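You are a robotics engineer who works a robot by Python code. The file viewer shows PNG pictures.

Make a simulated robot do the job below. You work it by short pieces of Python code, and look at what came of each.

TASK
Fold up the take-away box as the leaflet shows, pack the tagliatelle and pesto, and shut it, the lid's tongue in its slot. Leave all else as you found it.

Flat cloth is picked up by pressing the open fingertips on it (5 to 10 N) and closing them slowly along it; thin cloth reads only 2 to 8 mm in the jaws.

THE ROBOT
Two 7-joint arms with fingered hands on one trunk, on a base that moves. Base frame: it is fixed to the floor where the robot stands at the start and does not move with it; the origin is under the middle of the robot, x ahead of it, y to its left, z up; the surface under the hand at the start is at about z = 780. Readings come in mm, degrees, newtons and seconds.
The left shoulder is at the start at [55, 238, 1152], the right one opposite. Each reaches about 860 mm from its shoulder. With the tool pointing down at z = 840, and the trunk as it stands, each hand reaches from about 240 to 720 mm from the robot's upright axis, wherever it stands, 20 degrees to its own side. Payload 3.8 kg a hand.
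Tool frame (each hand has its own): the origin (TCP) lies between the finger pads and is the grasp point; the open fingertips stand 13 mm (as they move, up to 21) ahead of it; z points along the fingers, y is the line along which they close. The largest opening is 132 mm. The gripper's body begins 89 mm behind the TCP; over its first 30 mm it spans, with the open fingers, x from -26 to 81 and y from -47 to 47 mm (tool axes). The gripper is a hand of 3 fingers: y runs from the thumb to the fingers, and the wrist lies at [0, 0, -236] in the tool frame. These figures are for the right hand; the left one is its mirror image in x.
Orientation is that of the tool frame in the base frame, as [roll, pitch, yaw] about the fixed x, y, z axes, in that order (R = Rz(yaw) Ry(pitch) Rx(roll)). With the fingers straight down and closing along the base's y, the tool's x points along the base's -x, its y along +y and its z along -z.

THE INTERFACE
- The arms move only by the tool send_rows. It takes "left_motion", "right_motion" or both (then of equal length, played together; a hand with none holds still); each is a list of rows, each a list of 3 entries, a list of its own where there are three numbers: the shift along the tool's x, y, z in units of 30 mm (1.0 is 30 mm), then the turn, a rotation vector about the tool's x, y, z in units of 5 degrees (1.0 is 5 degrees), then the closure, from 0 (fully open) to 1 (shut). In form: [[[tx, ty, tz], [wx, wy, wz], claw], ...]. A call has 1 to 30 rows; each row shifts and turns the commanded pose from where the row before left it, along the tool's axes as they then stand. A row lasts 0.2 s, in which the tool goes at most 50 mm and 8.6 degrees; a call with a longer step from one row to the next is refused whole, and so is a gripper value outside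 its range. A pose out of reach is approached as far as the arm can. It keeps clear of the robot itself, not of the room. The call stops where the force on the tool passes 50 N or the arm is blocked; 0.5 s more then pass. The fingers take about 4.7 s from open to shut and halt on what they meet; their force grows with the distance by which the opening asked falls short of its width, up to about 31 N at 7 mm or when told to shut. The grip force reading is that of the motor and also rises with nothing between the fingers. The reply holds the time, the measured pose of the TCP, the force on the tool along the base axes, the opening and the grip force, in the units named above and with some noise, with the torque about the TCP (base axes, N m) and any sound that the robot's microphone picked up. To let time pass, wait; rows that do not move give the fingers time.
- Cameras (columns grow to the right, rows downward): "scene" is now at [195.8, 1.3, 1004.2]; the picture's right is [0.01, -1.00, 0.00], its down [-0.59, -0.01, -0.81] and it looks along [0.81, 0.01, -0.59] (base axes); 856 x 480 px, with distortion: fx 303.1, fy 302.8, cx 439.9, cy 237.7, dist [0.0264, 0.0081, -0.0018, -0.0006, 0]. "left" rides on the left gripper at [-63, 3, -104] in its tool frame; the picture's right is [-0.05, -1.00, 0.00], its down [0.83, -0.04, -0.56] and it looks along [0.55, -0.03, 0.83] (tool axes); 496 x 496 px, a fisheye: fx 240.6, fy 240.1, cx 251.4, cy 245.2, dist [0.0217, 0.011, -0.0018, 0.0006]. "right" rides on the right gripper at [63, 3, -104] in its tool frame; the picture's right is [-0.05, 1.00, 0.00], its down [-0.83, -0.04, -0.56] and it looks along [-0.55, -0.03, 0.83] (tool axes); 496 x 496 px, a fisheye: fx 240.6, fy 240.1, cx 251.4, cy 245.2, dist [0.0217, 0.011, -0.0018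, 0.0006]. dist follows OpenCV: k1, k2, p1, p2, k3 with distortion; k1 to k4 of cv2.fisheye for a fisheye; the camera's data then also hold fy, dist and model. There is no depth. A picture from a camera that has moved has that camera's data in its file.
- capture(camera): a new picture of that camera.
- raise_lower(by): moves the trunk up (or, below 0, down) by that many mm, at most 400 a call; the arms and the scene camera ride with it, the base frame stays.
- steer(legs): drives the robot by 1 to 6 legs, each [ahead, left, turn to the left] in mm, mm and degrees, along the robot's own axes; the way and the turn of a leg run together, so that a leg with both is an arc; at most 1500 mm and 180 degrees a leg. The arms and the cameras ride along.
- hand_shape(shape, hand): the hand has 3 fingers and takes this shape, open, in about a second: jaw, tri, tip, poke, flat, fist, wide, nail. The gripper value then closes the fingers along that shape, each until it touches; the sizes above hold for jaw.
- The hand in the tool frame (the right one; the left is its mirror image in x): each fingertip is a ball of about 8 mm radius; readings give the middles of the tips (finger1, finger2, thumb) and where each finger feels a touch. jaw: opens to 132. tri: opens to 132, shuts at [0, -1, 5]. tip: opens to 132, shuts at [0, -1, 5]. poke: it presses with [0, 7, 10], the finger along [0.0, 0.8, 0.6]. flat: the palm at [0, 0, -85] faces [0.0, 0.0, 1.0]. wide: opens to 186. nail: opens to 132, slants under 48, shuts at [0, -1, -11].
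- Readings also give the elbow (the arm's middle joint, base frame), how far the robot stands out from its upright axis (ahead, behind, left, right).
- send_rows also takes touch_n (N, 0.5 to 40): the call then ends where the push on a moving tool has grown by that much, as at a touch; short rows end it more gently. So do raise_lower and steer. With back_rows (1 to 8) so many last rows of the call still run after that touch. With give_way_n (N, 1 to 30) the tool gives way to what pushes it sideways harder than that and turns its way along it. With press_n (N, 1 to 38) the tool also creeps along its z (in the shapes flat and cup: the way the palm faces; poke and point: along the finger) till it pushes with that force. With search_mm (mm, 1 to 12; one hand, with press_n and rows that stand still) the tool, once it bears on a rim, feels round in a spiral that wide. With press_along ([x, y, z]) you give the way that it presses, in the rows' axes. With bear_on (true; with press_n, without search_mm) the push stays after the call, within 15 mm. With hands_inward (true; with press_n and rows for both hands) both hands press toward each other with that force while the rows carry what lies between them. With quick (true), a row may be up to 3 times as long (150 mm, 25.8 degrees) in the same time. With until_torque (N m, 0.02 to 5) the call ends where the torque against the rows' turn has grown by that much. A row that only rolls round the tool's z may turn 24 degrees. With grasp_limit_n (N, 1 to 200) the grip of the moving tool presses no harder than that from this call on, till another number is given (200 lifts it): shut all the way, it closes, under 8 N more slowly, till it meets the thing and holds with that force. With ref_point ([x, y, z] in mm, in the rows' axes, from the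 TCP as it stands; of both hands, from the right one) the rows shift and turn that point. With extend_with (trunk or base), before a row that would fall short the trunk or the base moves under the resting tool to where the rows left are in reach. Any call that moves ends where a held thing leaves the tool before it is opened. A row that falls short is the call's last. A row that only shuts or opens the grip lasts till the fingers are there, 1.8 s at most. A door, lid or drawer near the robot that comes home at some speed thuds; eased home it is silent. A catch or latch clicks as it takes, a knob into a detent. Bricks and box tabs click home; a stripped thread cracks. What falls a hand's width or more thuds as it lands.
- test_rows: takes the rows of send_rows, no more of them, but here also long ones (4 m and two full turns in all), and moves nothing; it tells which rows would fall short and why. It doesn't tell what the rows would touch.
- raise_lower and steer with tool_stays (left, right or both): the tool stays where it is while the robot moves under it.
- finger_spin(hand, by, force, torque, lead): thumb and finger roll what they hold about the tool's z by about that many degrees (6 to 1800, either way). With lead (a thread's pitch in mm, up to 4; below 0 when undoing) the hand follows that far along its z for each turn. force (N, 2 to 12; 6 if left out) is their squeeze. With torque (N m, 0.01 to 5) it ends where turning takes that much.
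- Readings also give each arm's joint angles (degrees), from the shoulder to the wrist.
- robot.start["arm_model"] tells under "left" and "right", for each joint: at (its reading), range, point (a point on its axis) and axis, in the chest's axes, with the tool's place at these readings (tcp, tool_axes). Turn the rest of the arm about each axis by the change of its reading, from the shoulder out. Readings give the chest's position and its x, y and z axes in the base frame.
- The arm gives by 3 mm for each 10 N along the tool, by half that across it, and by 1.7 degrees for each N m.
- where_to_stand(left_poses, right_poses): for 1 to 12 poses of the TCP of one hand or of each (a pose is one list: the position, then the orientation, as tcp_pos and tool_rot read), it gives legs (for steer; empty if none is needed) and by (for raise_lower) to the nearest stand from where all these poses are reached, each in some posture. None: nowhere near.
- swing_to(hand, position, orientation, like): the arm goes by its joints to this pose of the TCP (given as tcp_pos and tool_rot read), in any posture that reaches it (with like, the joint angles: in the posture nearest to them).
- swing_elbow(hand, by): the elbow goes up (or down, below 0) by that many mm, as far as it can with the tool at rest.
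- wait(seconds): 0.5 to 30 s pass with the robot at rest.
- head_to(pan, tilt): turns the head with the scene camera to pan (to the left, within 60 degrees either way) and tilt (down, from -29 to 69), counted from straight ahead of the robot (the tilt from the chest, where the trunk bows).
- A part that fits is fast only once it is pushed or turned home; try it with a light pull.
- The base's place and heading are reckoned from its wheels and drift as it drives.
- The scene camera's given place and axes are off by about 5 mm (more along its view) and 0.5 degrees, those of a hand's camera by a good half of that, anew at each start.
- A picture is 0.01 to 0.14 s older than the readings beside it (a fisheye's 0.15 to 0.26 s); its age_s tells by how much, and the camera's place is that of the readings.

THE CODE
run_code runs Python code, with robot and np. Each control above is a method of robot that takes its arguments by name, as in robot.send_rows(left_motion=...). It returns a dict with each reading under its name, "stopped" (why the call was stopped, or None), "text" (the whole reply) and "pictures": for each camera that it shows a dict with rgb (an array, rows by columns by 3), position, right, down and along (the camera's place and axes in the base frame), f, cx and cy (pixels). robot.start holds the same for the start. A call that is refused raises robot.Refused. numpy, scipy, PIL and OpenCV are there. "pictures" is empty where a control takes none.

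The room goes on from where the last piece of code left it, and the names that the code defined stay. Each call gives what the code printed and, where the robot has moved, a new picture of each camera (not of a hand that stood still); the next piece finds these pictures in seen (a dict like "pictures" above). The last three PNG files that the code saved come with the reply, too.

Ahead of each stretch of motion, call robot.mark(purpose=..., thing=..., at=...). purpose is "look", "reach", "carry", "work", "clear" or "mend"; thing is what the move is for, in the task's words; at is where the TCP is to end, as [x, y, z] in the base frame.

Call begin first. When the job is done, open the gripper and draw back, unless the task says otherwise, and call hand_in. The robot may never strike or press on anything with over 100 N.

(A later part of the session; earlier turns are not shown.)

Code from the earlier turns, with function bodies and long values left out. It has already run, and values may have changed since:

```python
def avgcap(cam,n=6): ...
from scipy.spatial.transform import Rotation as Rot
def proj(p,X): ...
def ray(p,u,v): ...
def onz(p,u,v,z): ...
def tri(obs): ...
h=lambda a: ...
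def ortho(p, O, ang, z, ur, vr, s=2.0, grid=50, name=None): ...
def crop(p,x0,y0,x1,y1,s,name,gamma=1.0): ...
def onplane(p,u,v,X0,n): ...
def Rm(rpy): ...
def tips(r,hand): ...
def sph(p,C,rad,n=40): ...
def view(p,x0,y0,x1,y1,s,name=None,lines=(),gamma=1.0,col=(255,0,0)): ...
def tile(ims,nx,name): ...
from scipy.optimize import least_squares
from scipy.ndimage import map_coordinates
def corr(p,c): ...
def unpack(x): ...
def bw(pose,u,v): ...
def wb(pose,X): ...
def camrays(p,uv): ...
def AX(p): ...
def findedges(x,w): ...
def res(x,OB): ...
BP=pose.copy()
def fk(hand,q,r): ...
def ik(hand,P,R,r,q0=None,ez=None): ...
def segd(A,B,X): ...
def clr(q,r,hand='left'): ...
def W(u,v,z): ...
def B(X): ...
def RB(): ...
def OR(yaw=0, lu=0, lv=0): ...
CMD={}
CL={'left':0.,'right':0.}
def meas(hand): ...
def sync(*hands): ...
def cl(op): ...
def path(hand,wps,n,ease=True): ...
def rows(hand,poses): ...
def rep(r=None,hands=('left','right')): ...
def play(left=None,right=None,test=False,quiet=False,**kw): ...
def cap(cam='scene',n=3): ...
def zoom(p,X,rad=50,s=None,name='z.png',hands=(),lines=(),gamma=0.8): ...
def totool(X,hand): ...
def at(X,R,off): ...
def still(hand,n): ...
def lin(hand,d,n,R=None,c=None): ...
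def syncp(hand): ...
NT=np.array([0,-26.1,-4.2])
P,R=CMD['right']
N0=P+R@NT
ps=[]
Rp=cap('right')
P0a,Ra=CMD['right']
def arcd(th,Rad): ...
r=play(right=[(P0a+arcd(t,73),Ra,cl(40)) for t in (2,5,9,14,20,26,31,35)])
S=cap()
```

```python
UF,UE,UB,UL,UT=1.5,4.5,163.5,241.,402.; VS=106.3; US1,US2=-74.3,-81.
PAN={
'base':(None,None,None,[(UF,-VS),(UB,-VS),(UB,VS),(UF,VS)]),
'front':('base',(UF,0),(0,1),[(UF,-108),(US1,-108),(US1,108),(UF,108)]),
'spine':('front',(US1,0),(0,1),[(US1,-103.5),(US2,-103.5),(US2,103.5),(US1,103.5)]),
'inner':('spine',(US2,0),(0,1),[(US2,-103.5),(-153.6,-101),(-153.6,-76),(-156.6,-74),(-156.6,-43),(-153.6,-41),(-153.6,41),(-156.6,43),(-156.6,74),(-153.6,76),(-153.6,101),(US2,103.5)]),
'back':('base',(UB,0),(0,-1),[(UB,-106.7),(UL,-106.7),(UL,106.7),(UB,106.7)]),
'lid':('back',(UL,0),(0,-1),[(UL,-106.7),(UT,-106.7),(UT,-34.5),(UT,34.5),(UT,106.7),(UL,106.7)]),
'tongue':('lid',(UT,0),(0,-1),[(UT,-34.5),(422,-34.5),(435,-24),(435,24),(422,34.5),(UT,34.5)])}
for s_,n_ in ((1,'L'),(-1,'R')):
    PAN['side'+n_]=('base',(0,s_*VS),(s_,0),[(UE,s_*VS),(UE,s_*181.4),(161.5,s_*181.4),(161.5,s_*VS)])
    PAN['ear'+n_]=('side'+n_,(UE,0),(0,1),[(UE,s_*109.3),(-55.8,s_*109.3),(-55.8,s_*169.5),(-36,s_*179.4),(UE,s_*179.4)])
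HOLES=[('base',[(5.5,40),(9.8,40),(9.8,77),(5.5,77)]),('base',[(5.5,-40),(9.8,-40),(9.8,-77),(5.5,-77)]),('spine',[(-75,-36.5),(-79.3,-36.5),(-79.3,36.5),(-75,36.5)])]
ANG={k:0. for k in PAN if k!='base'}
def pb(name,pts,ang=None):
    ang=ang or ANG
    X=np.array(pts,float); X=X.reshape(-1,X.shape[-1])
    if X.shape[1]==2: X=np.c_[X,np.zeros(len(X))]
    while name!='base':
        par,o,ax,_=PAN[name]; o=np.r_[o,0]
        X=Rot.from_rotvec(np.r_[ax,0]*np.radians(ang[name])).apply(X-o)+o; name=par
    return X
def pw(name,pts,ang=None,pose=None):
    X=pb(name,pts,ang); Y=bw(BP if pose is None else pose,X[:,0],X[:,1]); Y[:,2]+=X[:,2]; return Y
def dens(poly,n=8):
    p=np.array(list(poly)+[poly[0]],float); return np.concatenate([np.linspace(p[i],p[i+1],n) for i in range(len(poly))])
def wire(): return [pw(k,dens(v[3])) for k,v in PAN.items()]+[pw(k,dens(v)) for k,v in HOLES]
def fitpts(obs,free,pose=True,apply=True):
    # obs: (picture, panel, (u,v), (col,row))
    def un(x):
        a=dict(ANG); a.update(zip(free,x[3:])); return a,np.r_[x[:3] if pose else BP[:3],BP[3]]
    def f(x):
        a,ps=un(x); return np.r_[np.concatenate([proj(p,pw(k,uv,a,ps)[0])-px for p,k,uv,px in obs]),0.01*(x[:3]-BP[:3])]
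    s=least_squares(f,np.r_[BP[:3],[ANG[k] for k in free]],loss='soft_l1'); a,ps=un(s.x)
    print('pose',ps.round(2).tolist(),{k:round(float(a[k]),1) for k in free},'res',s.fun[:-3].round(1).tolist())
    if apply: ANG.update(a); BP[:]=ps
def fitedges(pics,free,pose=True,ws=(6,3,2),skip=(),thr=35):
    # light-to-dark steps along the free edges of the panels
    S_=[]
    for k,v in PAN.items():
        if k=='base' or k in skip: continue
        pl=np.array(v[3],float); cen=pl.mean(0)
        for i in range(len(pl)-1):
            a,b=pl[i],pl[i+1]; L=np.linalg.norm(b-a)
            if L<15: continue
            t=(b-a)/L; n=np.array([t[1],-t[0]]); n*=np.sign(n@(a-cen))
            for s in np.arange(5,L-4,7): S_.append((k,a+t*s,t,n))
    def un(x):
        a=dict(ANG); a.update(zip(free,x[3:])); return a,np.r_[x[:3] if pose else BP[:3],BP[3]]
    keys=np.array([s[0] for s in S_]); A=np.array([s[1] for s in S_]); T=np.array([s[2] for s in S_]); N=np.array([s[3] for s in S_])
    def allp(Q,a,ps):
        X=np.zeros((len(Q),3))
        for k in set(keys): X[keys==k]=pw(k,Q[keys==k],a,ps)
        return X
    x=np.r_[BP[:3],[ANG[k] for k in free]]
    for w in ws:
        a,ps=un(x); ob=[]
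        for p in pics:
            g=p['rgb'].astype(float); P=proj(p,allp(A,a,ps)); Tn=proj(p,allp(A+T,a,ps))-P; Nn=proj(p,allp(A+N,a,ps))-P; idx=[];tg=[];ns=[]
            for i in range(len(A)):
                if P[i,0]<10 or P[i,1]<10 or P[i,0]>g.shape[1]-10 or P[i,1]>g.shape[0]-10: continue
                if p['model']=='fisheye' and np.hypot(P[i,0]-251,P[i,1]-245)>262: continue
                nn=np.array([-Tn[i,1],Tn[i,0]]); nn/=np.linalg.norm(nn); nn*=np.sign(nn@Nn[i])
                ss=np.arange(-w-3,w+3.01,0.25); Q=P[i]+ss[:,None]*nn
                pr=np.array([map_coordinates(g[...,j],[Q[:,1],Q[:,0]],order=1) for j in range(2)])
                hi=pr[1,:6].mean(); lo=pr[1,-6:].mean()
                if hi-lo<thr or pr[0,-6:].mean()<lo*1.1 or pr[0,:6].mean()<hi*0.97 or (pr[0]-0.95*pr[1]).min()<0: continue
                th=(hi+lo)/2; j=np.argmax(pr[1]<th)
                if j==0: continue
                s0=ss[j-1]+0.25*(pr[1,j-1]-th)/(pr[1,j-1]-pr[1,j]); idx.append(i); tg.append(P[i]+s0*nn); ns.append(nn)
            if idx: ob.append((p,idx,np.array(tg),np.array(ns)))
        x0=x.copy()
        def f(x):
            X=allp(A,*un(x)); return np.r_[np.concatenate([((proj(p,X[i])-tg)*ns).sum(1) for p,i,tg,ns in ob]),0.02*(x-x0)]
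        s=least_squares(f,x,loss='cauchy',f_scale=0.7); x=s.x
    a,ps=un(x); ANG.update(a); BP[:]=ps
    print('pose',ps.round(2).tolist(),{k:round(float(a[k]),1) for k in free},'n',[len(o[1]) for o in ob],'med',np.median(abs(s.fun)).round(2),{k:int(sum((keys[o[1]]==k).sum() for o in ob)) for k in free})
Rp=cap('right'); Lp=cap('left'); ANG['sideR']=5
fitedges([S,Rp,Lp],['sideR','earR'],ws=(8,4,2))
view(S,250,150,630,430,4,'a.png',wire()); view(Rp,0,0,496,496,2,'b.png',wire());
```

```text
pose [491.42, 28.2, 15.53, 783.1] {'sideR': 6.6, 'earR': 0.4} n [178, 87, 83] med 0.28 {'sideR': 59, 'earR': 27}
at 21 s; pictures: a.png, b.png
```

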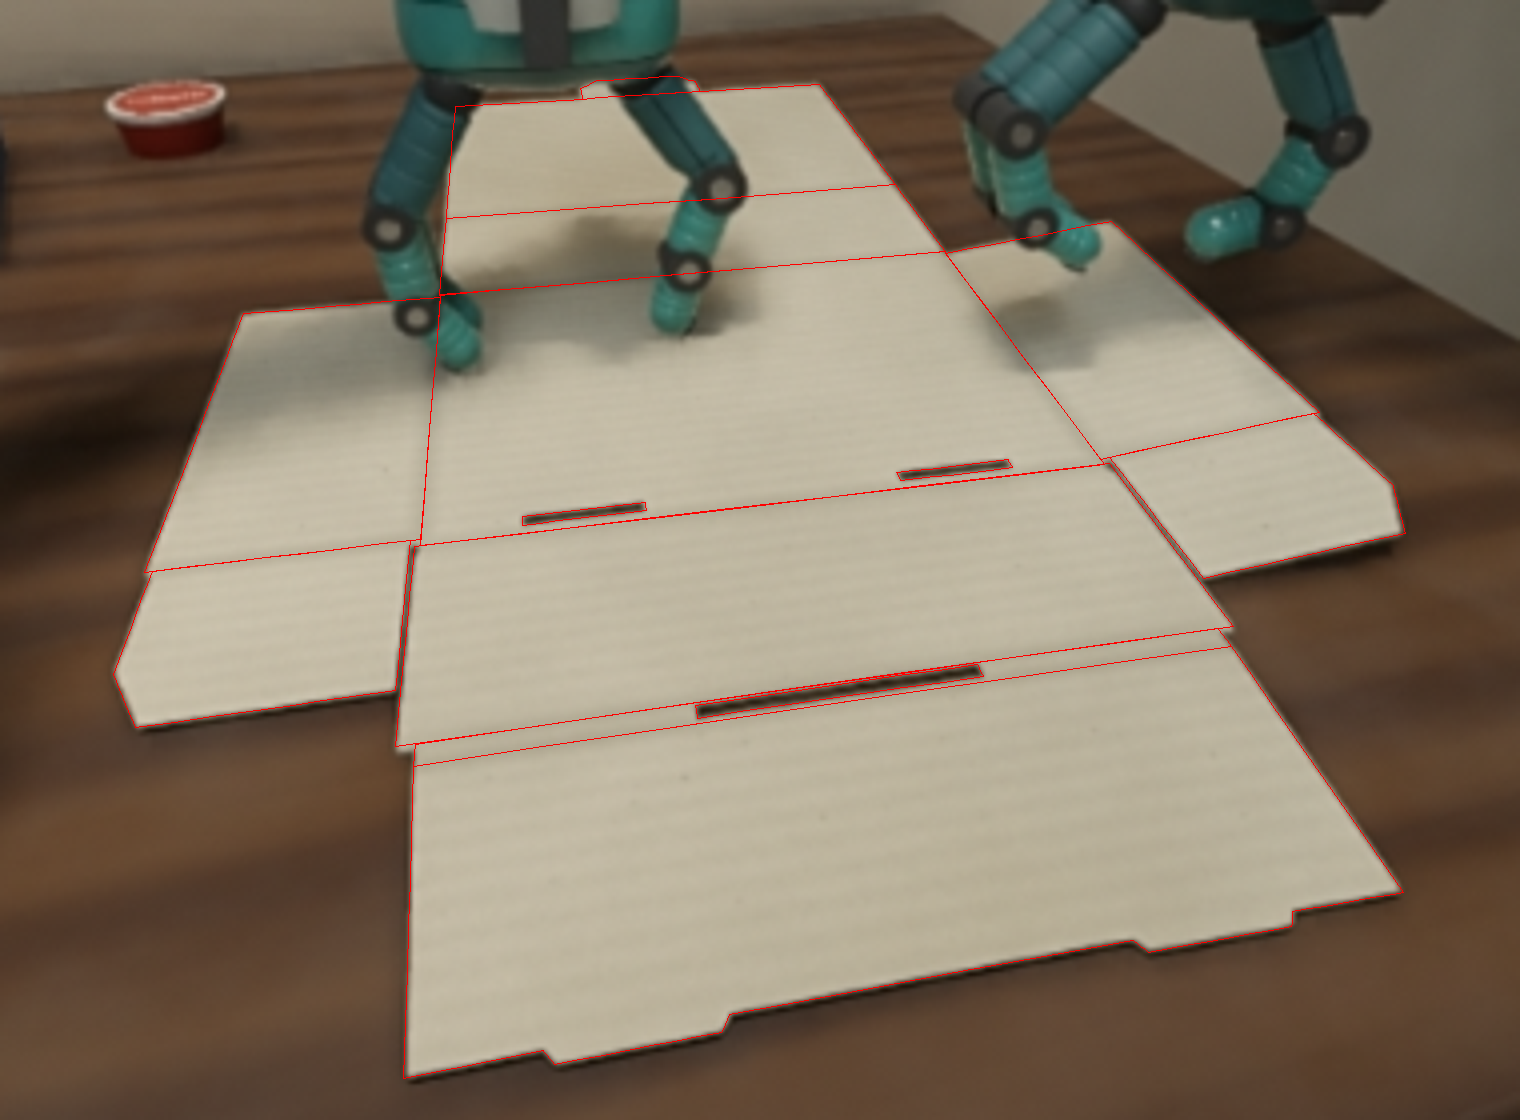

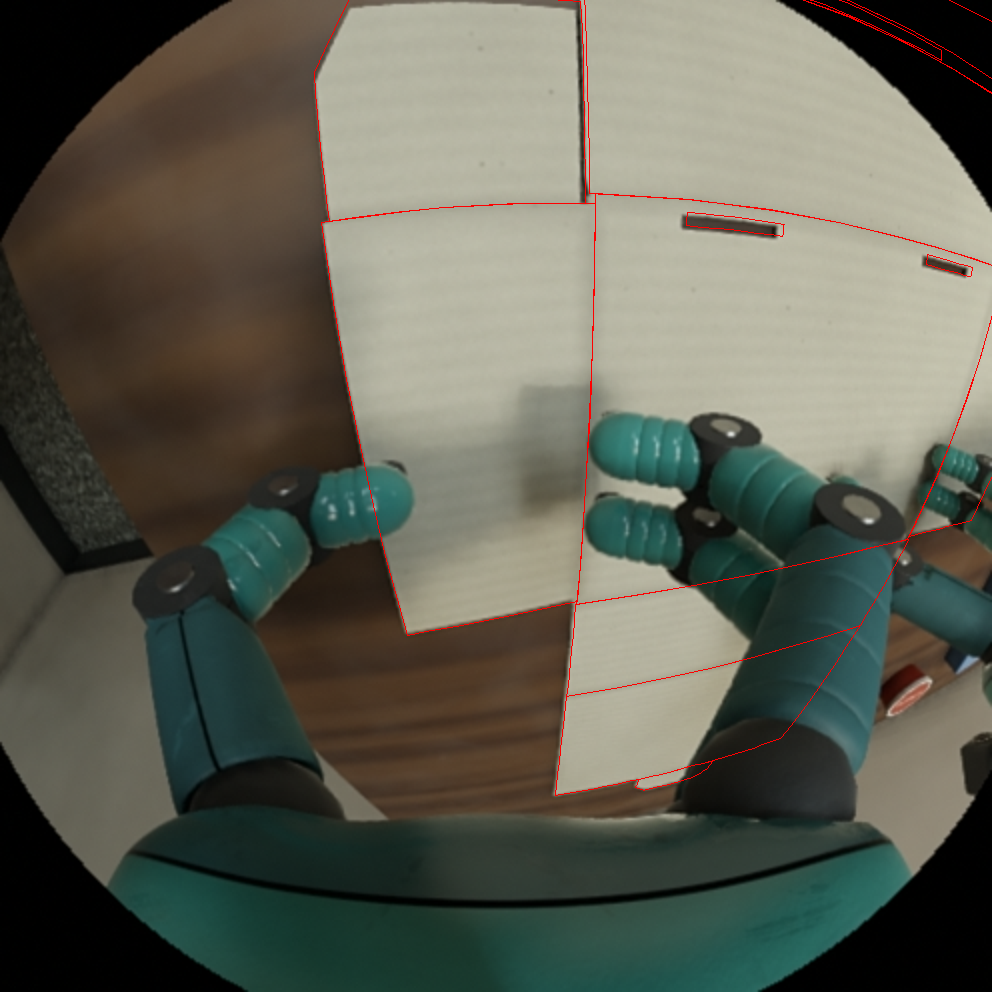

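```python
TH=np.array([0.4,-29.6,-11.8])
def sideball(s,u,th,r=75,phi=None,rb=8.5,pre=0):
    t=np.radians(th); ph=np.radians(90-th if phi is None else phi)
    return W(u,s*(VS+(r-pre)*np.cos(t)+rb*np.cos(ph)),-1.5+(r-pre)*np.sin(t)-rb*np.sin(ph))
syncp('right'); Rr=OR(0,0,-12)
robot.mark(purpose="mend", thing="take-away box: get under the right side wall again", at=at(W(70,-190,6),Rr,TH).tolist())
r=play(right=path('right',[(at(W(68,-190,28),Rr,TH),Rr,cl(40)),(at(W(70,-196,10),Rr,TH),Rr,cl(40)),(at(W(70,-193,6),Rr,TH),Rr,cl(40))],6))
robot.mark(purpose="work", thing="take-away box: fold the right side wall up", at=at(sideball(-1,70,105,58),Rr,TH).tolist())
ps=[(at(sideball(-1,70,t,75,ph,pre=pr),Rr,TH),Rr,cl(40)) for t,ph,pr in [(6,0,0),(6.5,3,2),(10,5,2.5),(16,8,2.5),(24,12,2.5),(33,16,2.5),(42,21,2.5),(52,26,2.5),(60,30,3)]]
r=play(right=ps)
```

```text
t 22.8 stopped None
  left tcp [111.9  57.8  14.3] err [-0.4 -0.5  0.9] F [-0.5  4.2 15.4] op 60.8 gf 0.0 
     tips [[124.0, 96.1, 9.8], [99.9, 96.3, 8.6], [112.2, 18.8, 8.8]] q [95.4, 36.8, -87.5, 64.7, -87.6, 72.6, -25.9]
  right tcp [  70.7 -160.7    3.1] err [0.3 0.9 2.5] F [ 0.1 -0.3  0.4] op 39.8 gf 0.2 
     tips [[59.5, -135.3, 19.2], [82.8, -135.8, 19.6], [70.2, -191.6, 9.3]] q [79.6, 29.9, -51.6, 52.0, 75.4, -84.0, -72.8]
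  Lelbow [369.9, 304.3, 1123.8] clr [ 78.8  74.6 232.3] chest [11.4, 0.5, 1148.9]
  >> left_still pressing with: 15
  >> left_touch: [[-10.9, 39.4, 13.9], [12.8, 39.4, 13.7], [1.9, -44.1, 14.5]]
  >> right joints allow a turn about the tool's z of: [250.0, -100.0]
t 25.1 stopped None
  left tcp [112.   57.6  14.2] err [-0.4 -0.7  0.8] F [ 1.3  2.3 14.7] op 59.9 gf 0.1 
     tips [[124.1, 95.9, 9.7], [100.0, 96.1, 8.6], [112.7, 18.9, 9.6]] q [95.3, 36.6, -87.6, 64.3, -87.6, 72.7, -26.1]
  right tcp [  70.3 -123.8   56.7] err [-0.1 -5.6  5.5] F [-2.  -9.1  9.7] op 41.9 gf 0.1 
     tips [[59.1, -98.4, 72.7], [82.4, -98.9, 73.1], [69.9, -154.2, 65.0]] q [83.3, 29.6, -50.3, 58.3, 75.8, -89.5, -64.9]
  Lelbow [371.9, 304.3, 1119.4] clr [ 78.3  73.7 234. ] chest [11.5, -1.5, 1148.8]
  >> left_still pressing with: 15
  >> left_touch: [[-7.8, 38.6, 14.0], [13.2, 40.1, 14.4], [2.4, -44.0, 14.8]]
  >> right_touch: [-, -, [-0.6, -22.0, -8.4]]
  >> right joints allow a turn about the tool's z of: [240.0, -100.0]
at 25 s; pictures: scene, right
```

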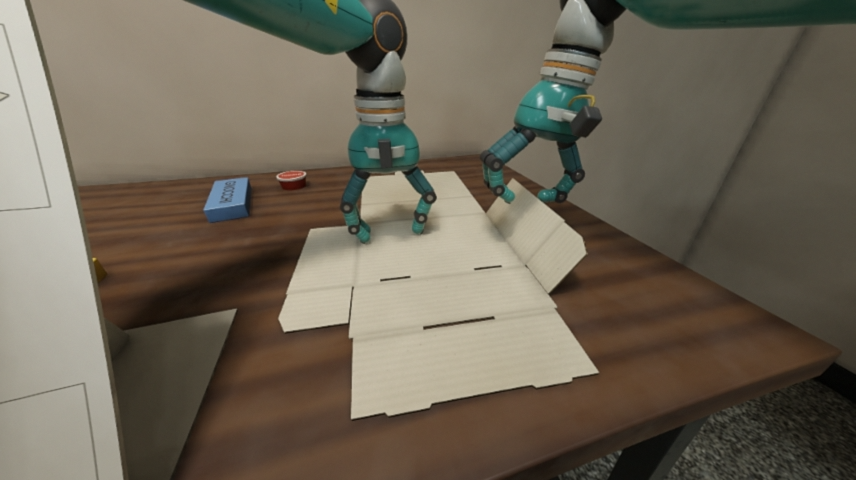

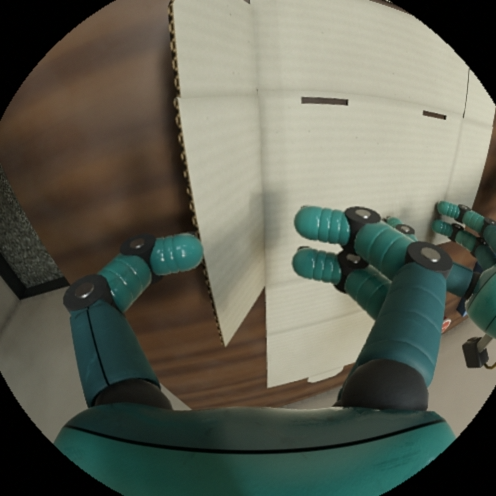

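```python
ps=[(at(sideball(-1,70,t,rr,ph,pre=pr,rb=9.3),Rr,TH),Rr,cl(40)) for t,rr,ph,pr in [(63,75,-12,2),(71,75,-16,2),(80,75,-14,2),(89,75,-8,3),(97,69,None,0),(103,65,None,0),(106,64,None,0)]]
r=play(right=ps)
Sa=cap(); Ra_=cap('right')
ps=[(at(sideball(-1,70,t,64,rb=9.3),Rr,TH),Rr,cl(40)) for t in (100,92,85)]
r=play(right=ps)
S=cap(); Rp=cap('right'); Lp=cap('left')
ANG['sideR']=106; i1=view(Sa,400,150,620,320,4,None,wire())
ANG['sideR']=85; i2=view(S,400,150,620,320,4,None,wire()); tile([i1,i2],2,'a.png'); view(Rp,0,0,496,496,2,'b.png',wire());
```

```text
t 27.5 stopped None
  left tcp [112.   58.3  14.1] err [-0.4 -0.1  0.7] F [-1.9  1.7 15.7] op 60.5 gf 0.0 
     tips [[124.0, 96.5, 9.6], [99.4, 96.1, 9.3], [112.4, 17.7, 9.8]] q [95.3, 36.6, -87.6, 64.4, -87.6, 72.8, -26.1]
  right tcp [ 70.6 -66.3  58.4] err [ 0.2 -0.1  1.2] F [ 0.8 -1.7  2.1] op 40.3 gf 0.1 
     tips [[59.3, -41.0, 74.6], [82.6, -41.4, 74.9], [71.0, -98.1, 64.4]] q [85.3, 24.8, -52.6, 58.6, 76.0, -88.4, -59.6]
  Lelbow [371.9, 304.3, 1119.4] clr [ 78.8  74.2 232.3] chest [10.9, 0.5, 1149.5]
  >> left_still pressing with: 15
  >> left_touch: [[-8.8, 39.2, 13.8], [12.9, 38.8, 13.1], [2.1, -44.2, 14.1]]
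  >> right_touch: [-, -, [0.0, -22.4, -2.9]]
  >> right joints allow a turn about the tool's z of: [240.0, -110.0]
t 29.3 stopped None
  left tcp [112.   57.9  14.3] err [-0.4 -0.4  0.9] F [ 0.3  2.1 15.6] op 57.5 gf 0.0 
     tips [[123.2, 96.3, 8.6], [100.1, 92.8, 9.7], [112.2, 20.2, 9.3]] q [95.4, 36.6, -87.6, 64.4, -87.7, 72.8, -26.0]
  right tcp [ 70.6 -89.3  56.5] err [0.2 0.5 0.4] F [-0.2 -2.   1.7] op 40.4 gf 0.0 
     tips [[59.3, -64.0, 72.8], [82.6, -64.4, 73.0], [70.3, -121.1, 62.6]] q [84.4, 26.9, -51.9, 58.5, 76.3, -88.6, -61.9]
  Lelbow [372.3, 304.7, 1123.9] clr [ 79.3  74.6 232.5] chest [10.8, 0.5, 1149.5]
  >> left_still pressing with: 15
  >> left_touch: [[-9.8, 38.9, 14.4], [13.1, 35.0, 14.4], [2.6, -43.0, 13.6]]
  >> right_touch: [-, -, [-0.6, -21.3, -11.3]]
  >> right joints allow a turn about the tool's z of: [240.0, -110.0]
at 29 s; pictures: scene, right, a.png, b.png
```

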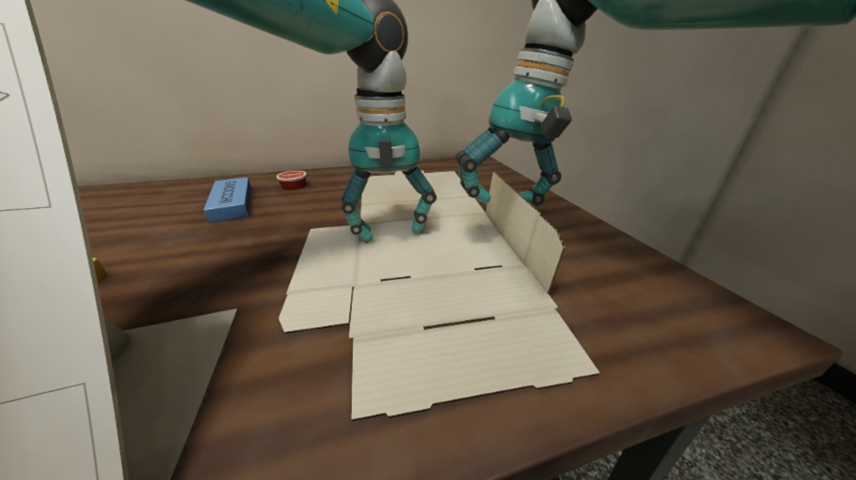

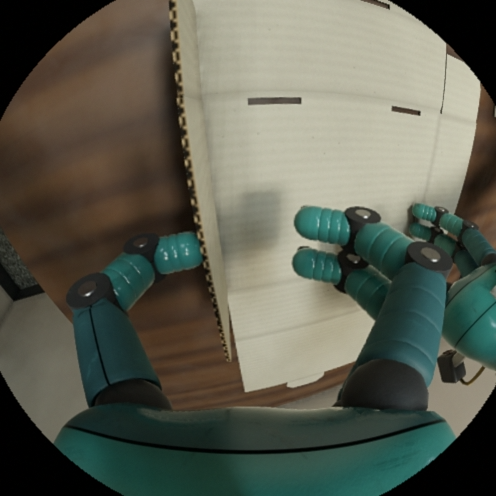

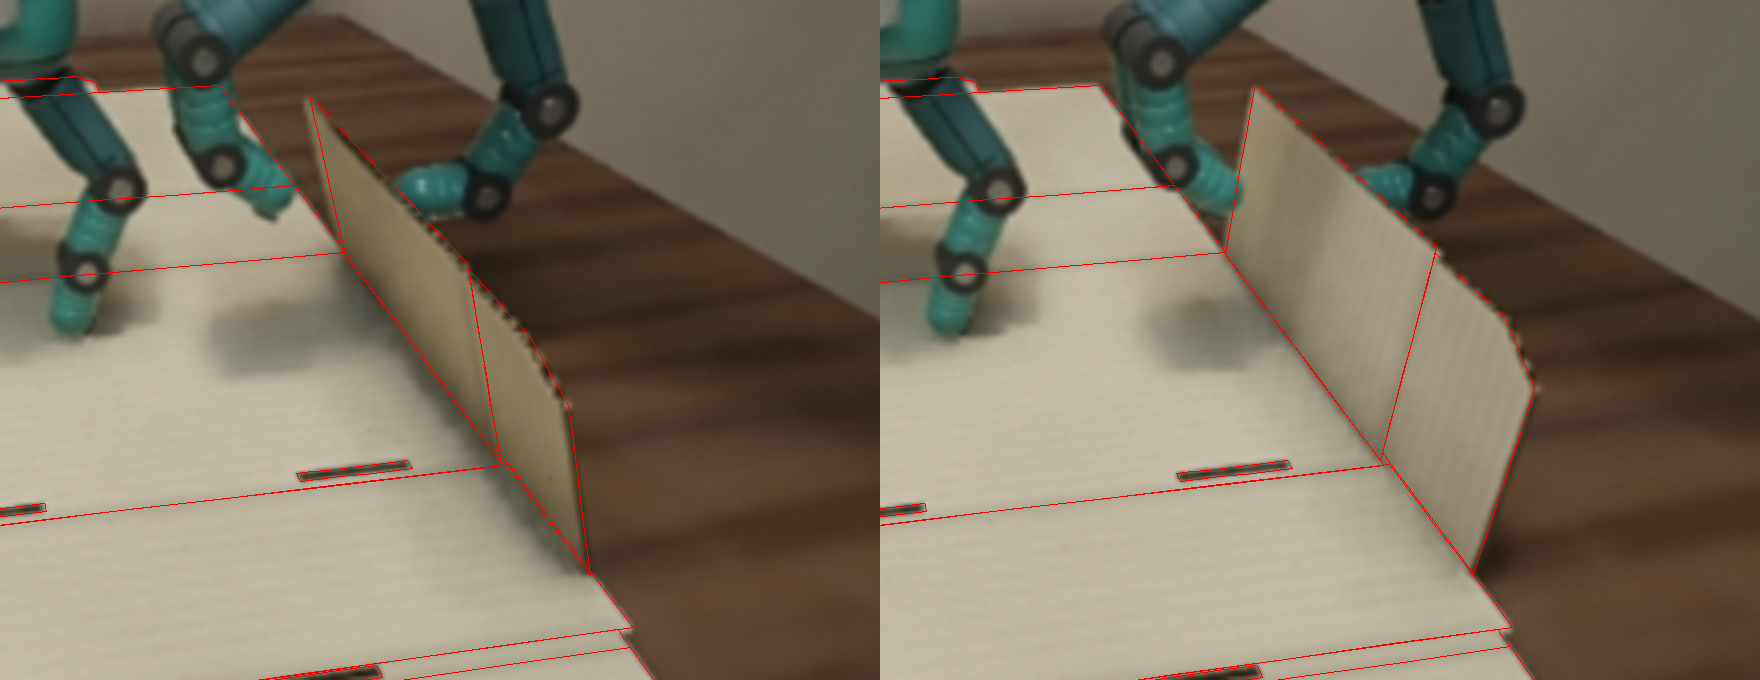

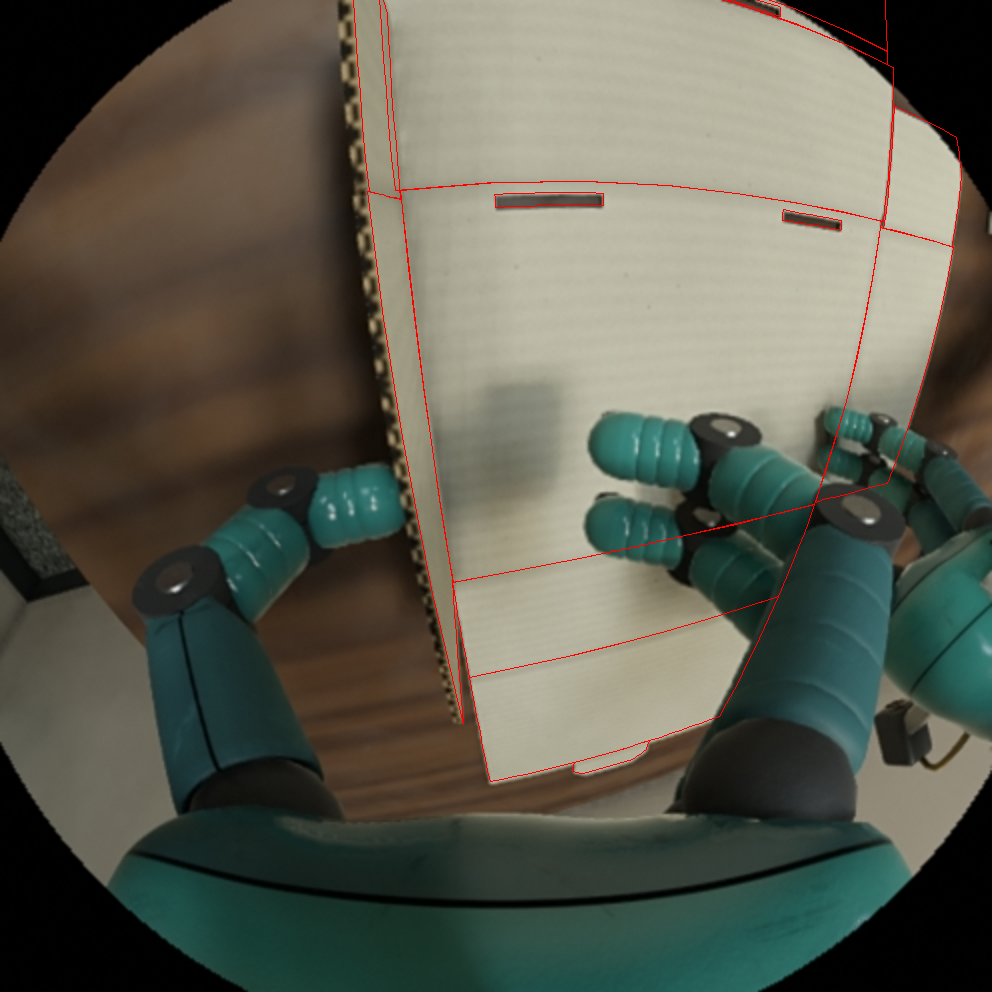

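```python
def force(n=12):
    F=[]
    for i in range(n):
        c=robot.capture(camera='right')
        if 'right_force' not in c: print(c.keys()); return
        F.append(np.r_[RB().T@c['left_force'],RB().T@c['right_force'],RB().T@c['left_moment']*1000,RB().T@c['right_moment']*1000])
    F=np.array(F); print('t',c['time'],'L',F.mean(0)[:3].round(2).tolist(),'R',F.mean(0)[3:6].round(2).tolist(),'M',F.mean(0)[6:],'sd',F.std(0)[:6])
force()
```

```text
dict_keys(['stopped', 'text', 'taken', 'pictures'])
at 29 s; pictures: none, as the robot has not moved
```

```python
ps=[(at(sideball(-1,u,t,64,rb=9.3),Rr,TH),Rr,cl(40)) for t,u in ((91,66),(101,59),(112,53),(121,50),(125,50),(125,50),(125,50),(125,50))]
r=play(right=ps)
Sa=cap()
ps=[(at(sideball(-1,50,t,64,rb=9.3),Rr,TH),Rr,cl(40)) for t in (119,108,96,88,85,85,85,85)]
r=play(right=ps)
S=cap(); Rp=cap('right'); Lp=cap('left')
ANG['sideR']=125; i1=view(Sa,400,150,620,320,4,None,wire())
ANG['sideR']=85; i2=view(S,400,150,620,320,4,None,wire()); tile([i1,i2],2,'a.png')
```

```text
t 31.1 stopped None
  left tcp [113.6  57.1  13.4] err [ 1.2 -1.3  0. ] F [ 0.5 -0.  13.9] op 60.9 gf 0.0 
     tips [[125.6, 96.7, 8.7], [101.2, 92.3, 8.8], [113.5, 17.0, 9.6]] q [95.4, 36.5, -87.6, 64.3, -87.7, 72.7, -25.9]
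  right tcp [ 50.4 -46.   51.9] err [ 0.  -0.2  1. ] F [-0.8 -2.4  0.4] op 40.6 gf 0.1 
     tips [[39.2, -20.7, 68.2], [62.5, -21.1, 68.4], [50.2, -77.4, 57.6]] q [82.9, 25.2, -52.7, 65.7, 74.6, -88.6, -54.0]
  Lelbow [371.1, 303.5, 1121.6] clr [ 79.1  74.4 233.2] chest [11.1, 0.2, 1149.5]
  >> left_mean force: [0.04, 0.99, 14.27]
  >> left_still pressing with: 15
  >> left_touch: [[-10.7, 40.4, 14.0], [13.1, 37.2, 13.5], [2.2, -45.8, 12.8]]
  >> right_mean force: [0.15, -1.58, 0.86]
  >> right_touch: [-, -, [-1.2, -22.7, -2.7]]
  >> right joints allow a turn about the tool's z of: [270.0, -120.0]
t 33.2 stopped None
  left tcp [113.8  57.5  12.9] err [ 1.4 -0.8 -0.5] F [-0.3  1.  15.1] op 52.9 gf 1.4 
     tips [[126.6, 92.1, 8.4], [100.9, 91.3, 8.7], [113.9, 25.2, 9.6]] q [95.4, 36.4, -87.7, 64.2, -87.8, 72.7, -25.9]
  right tcp [ 51.4 -89.4  56.7] err [1.  0.3 0.6] F [ 0.8 -0.2 -0.6] op 40.6 gf 0.1 
     tips [[40.2, -64.2, 73.0], [63.5, -64.6, 73.2], [51.9, -121.0, 61.1]] q [81.6, 29.7, -51.1, 66.7, 75.8, -89.7, -57.8]
  Lelbow [371.1, 303.5, 1121.6] clr [ 78.8  74.1 233.2] chest [11.0, 0.5, 1149.5]
  >> left_mean force: [-0.77, 1.67, 14.69]
  >> left_still pressing with: 15
  >> left_touch: [[-8.9, 34.4, 14.4], [14.3, 34.5, 14.7], [3.3, -37.1, 12.7]]
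  >> right_mean force: [0.3, -0.47, -0.02]
  >> right_touch: [-, -, [0.3, -21.6, -10.2]]
  >> right joints allow a turn about the tool's z of: [250.0, -110.0]
at 33 s; pictures: scene, right, left, a.png
```

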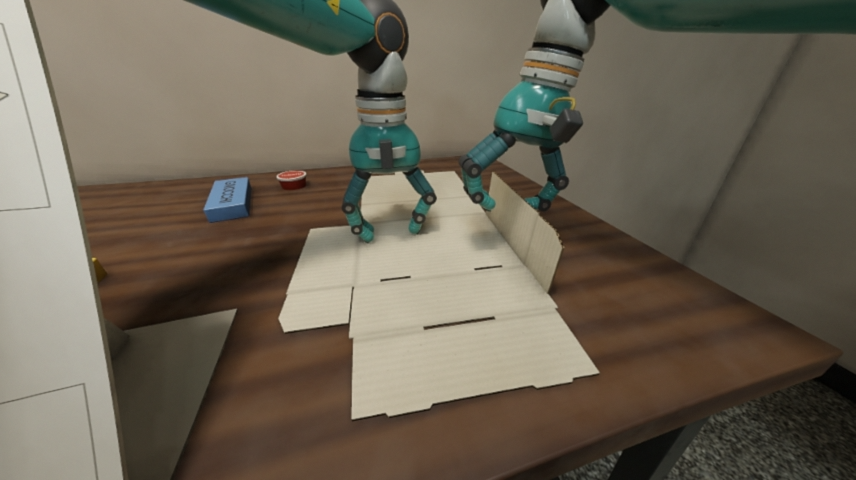

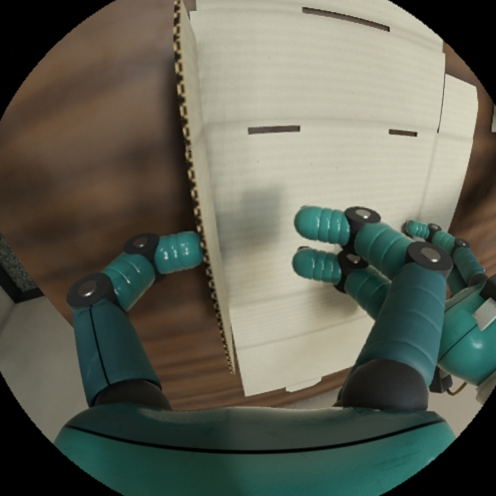

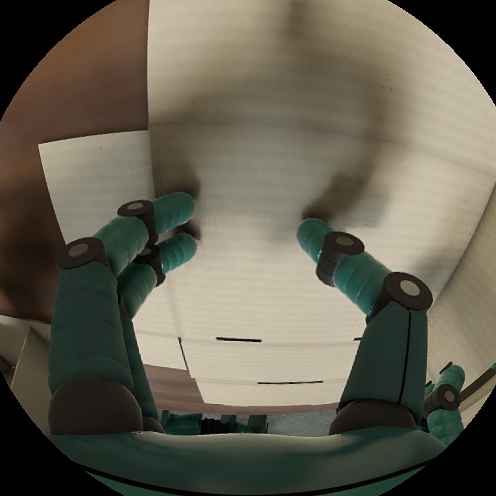

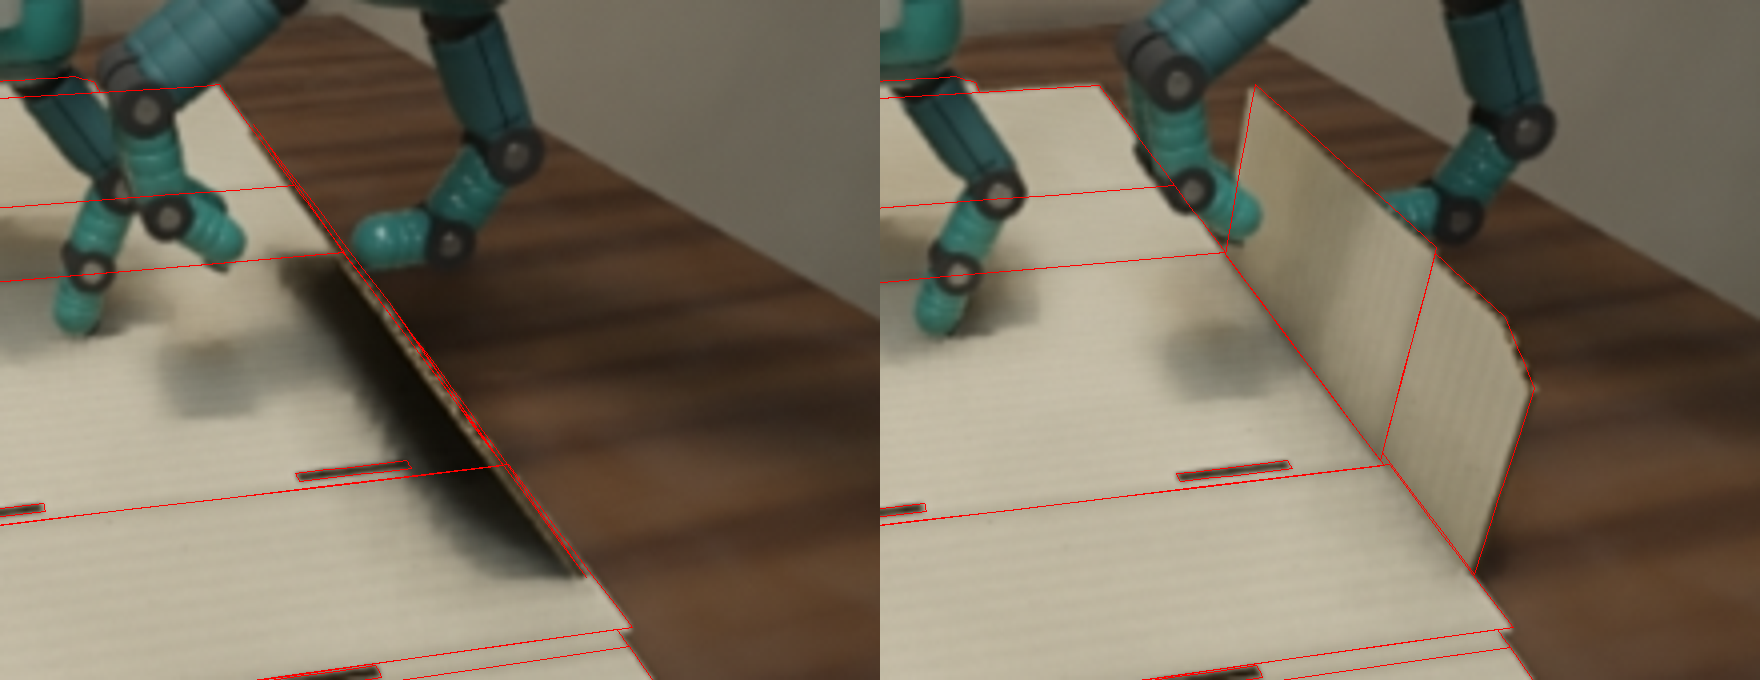

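```python
ps=[(at(sideball(-1,50,t,64,rb=9.3),Rr,TH),Rr,cl(40)) for t in (80,72,66,66,66)]
r=play(right=ps)
S=cap(); Rp=cap('right'); Lp=cap('left')
ANG['sideR']=71; fitedges([S,Rp],['sideR','earR'],ws=(8,4,2))
view(S,400,150,620,320,6,'a.png',wire());
```

```text
t 34.3 stopped None
  left tcp [113.8  57.2  13. ] err [ 1.5 -1.1 -0.4] F [-0.6  0.9 14.5] op 53.7 gf 0.4 
     tips [[126.6, 91.8, 8.5], [101.4, 92.3, 8.9], [114.2, 22.5, 10.6]] q [95.4, 36.4, -87.6, 64.2, -87.8, 72.7, -25.9]
  right tcp [  51.2 -108.4   49.6] err [0.8 1.  1.8] F [-0.3 -0.1 -0.7] op 40.6 gf 0.1 
     tips [[40.0, -83.2, 65.9], [63.3, -83.5, 66.2], [51.7, -139.1, 55.5]] q [80.4, 31.2, -50.7, 66.0, 75.9, -89.1, -60.4]
  Lelbow [371.1, 303.5, 1121.6] clr [ 78.9  74.2 233.3] chest [11.0, 0.5, 1149.5]
  >> left_mean force: [-0.38, 0.53, 15.09]
  >> left_still pressing with: 15
  >> left_touch: [[-8.6, 33.9, 13.9], [13.4, 35.1, 13.8], [2.7, -37.2, 12.3]]
  >> right_mean force: [0.07, -0.11, -0.09]
  >> right joints allow a turn about the tool's z of: [240.0, -110.0]
pose [491.71, 28.19, 15.46, 783.1] {'sideR': 68.8, 'earR': 0.4} n [173, 109] med 0.32 {'sideR': 43, 'earR': 23}
at 34 s; pictures: scene, right, a.png
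```

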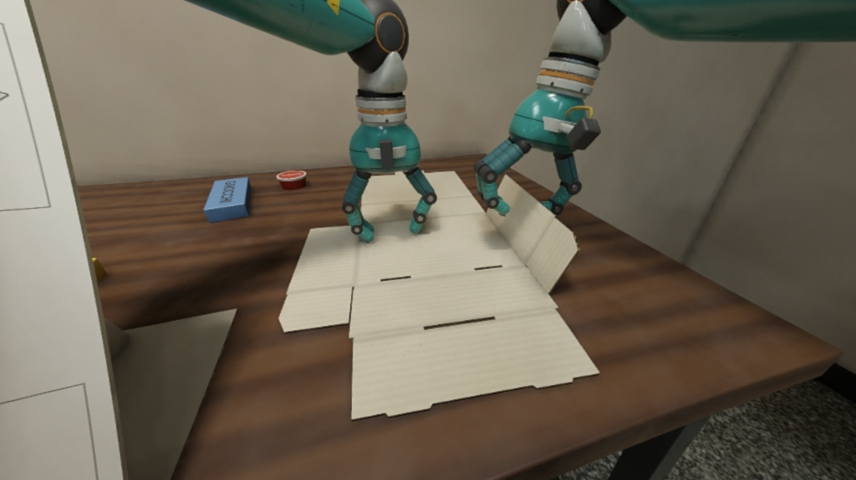

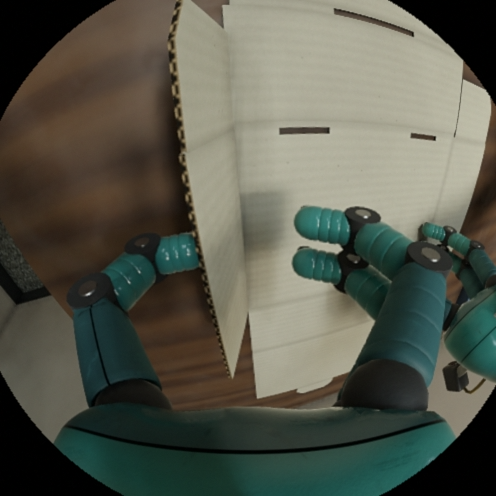

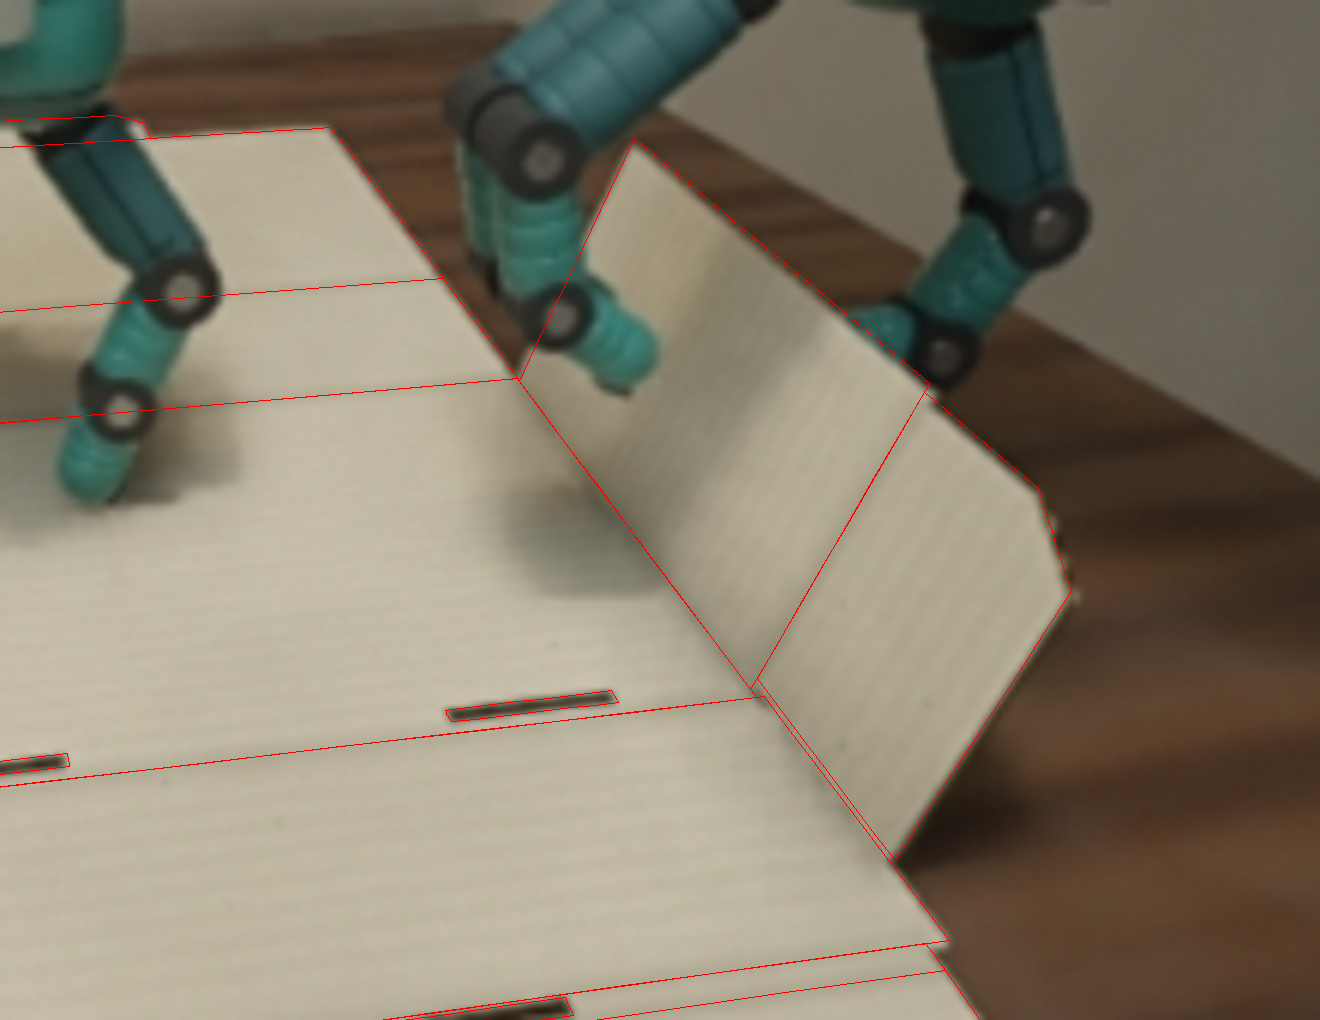

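```python
TJ=np.array([0.3,-39.3,4.5]); FJ=np.array([0,38.,4.8])
ps=[(at(sideball(-1,u,t,rr,rb=9.3),Rr,off),Rr,cl(60)) for t,u,rr,off in ((70,49,62,TH),(78,47,62,.7*TH+.3*TJ),(88,45,62,.4*TH+.6*TJ),(98,44,60,.2*TH+.8*TJ),(108,43,58,TJ),(118,42,58,TJ),(127,42,60,TJ),(134,42,62,TJ))]
r=play(right=ps); print(r['right_fingertips'])
if r['right_fingertips'][2][2]>2 and not r['stopped']:
    r=play(right=[(at(sideball(-1,42,t,62,rb=9.3),Rr,TJ),Rr,cl(60)) for t in (141,148,153,156,156,156)])
Sa=cap(); ANG['sideR']=157; view(Sa,400,150,620,320,6,'a.png',wire());
```

```text
t 36.4 stopped None
  left tcp [113.5  57.3  13.1] err [ 1.4 -1.2 -0.3] F [ 0.9  1.5 15.3] op 53.6 gf 0.0 
     tips [[126.2, 91.9, 8.6], [100.9, 91.8, 7.3], [113.9, 22.7, 10.7]] q [95.5, 36.5, -87.6, 64.4, -87.8, 72.7, -25.8]
  right tcp [ 42.1 -33.2  62.6] err [-0.2 -0.8  0.5] F [-0.8 -2.3  0.2] op 59.7 gf 0.0 
     tips [[30.1, 2.7, 73.7], [54.6, 2.7, 72.9], [42.2, -72.2, 59.5]] q [83.7, 25.4, -53.2, 69.0, 75.3, -89.5, -50.5]
  Lelbow [371.1, 303.5, 1121.6] clr [ 78.7  74.1 233.3] chest [11.2, 0.3, 1149.1]
  >> left_still pressing with: 15
  >> left_touch: [[-9.1, 33.8, 13.6], [14.2, 34.7, 14.2], [3.6, -38.0, 12.8]]
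  >> right_touch: [-, -, [-1.0, -35.8, 3.5]]
  >> right joints allow a turn about the tool's z of: [230.0, -120.0]
[[12.1, 37.4, -3.3], [-12.4, 37.3, -2.7], [-0.3, -38.8, -5.1]]
at 36 s; pictures: scene, right, a.png
```

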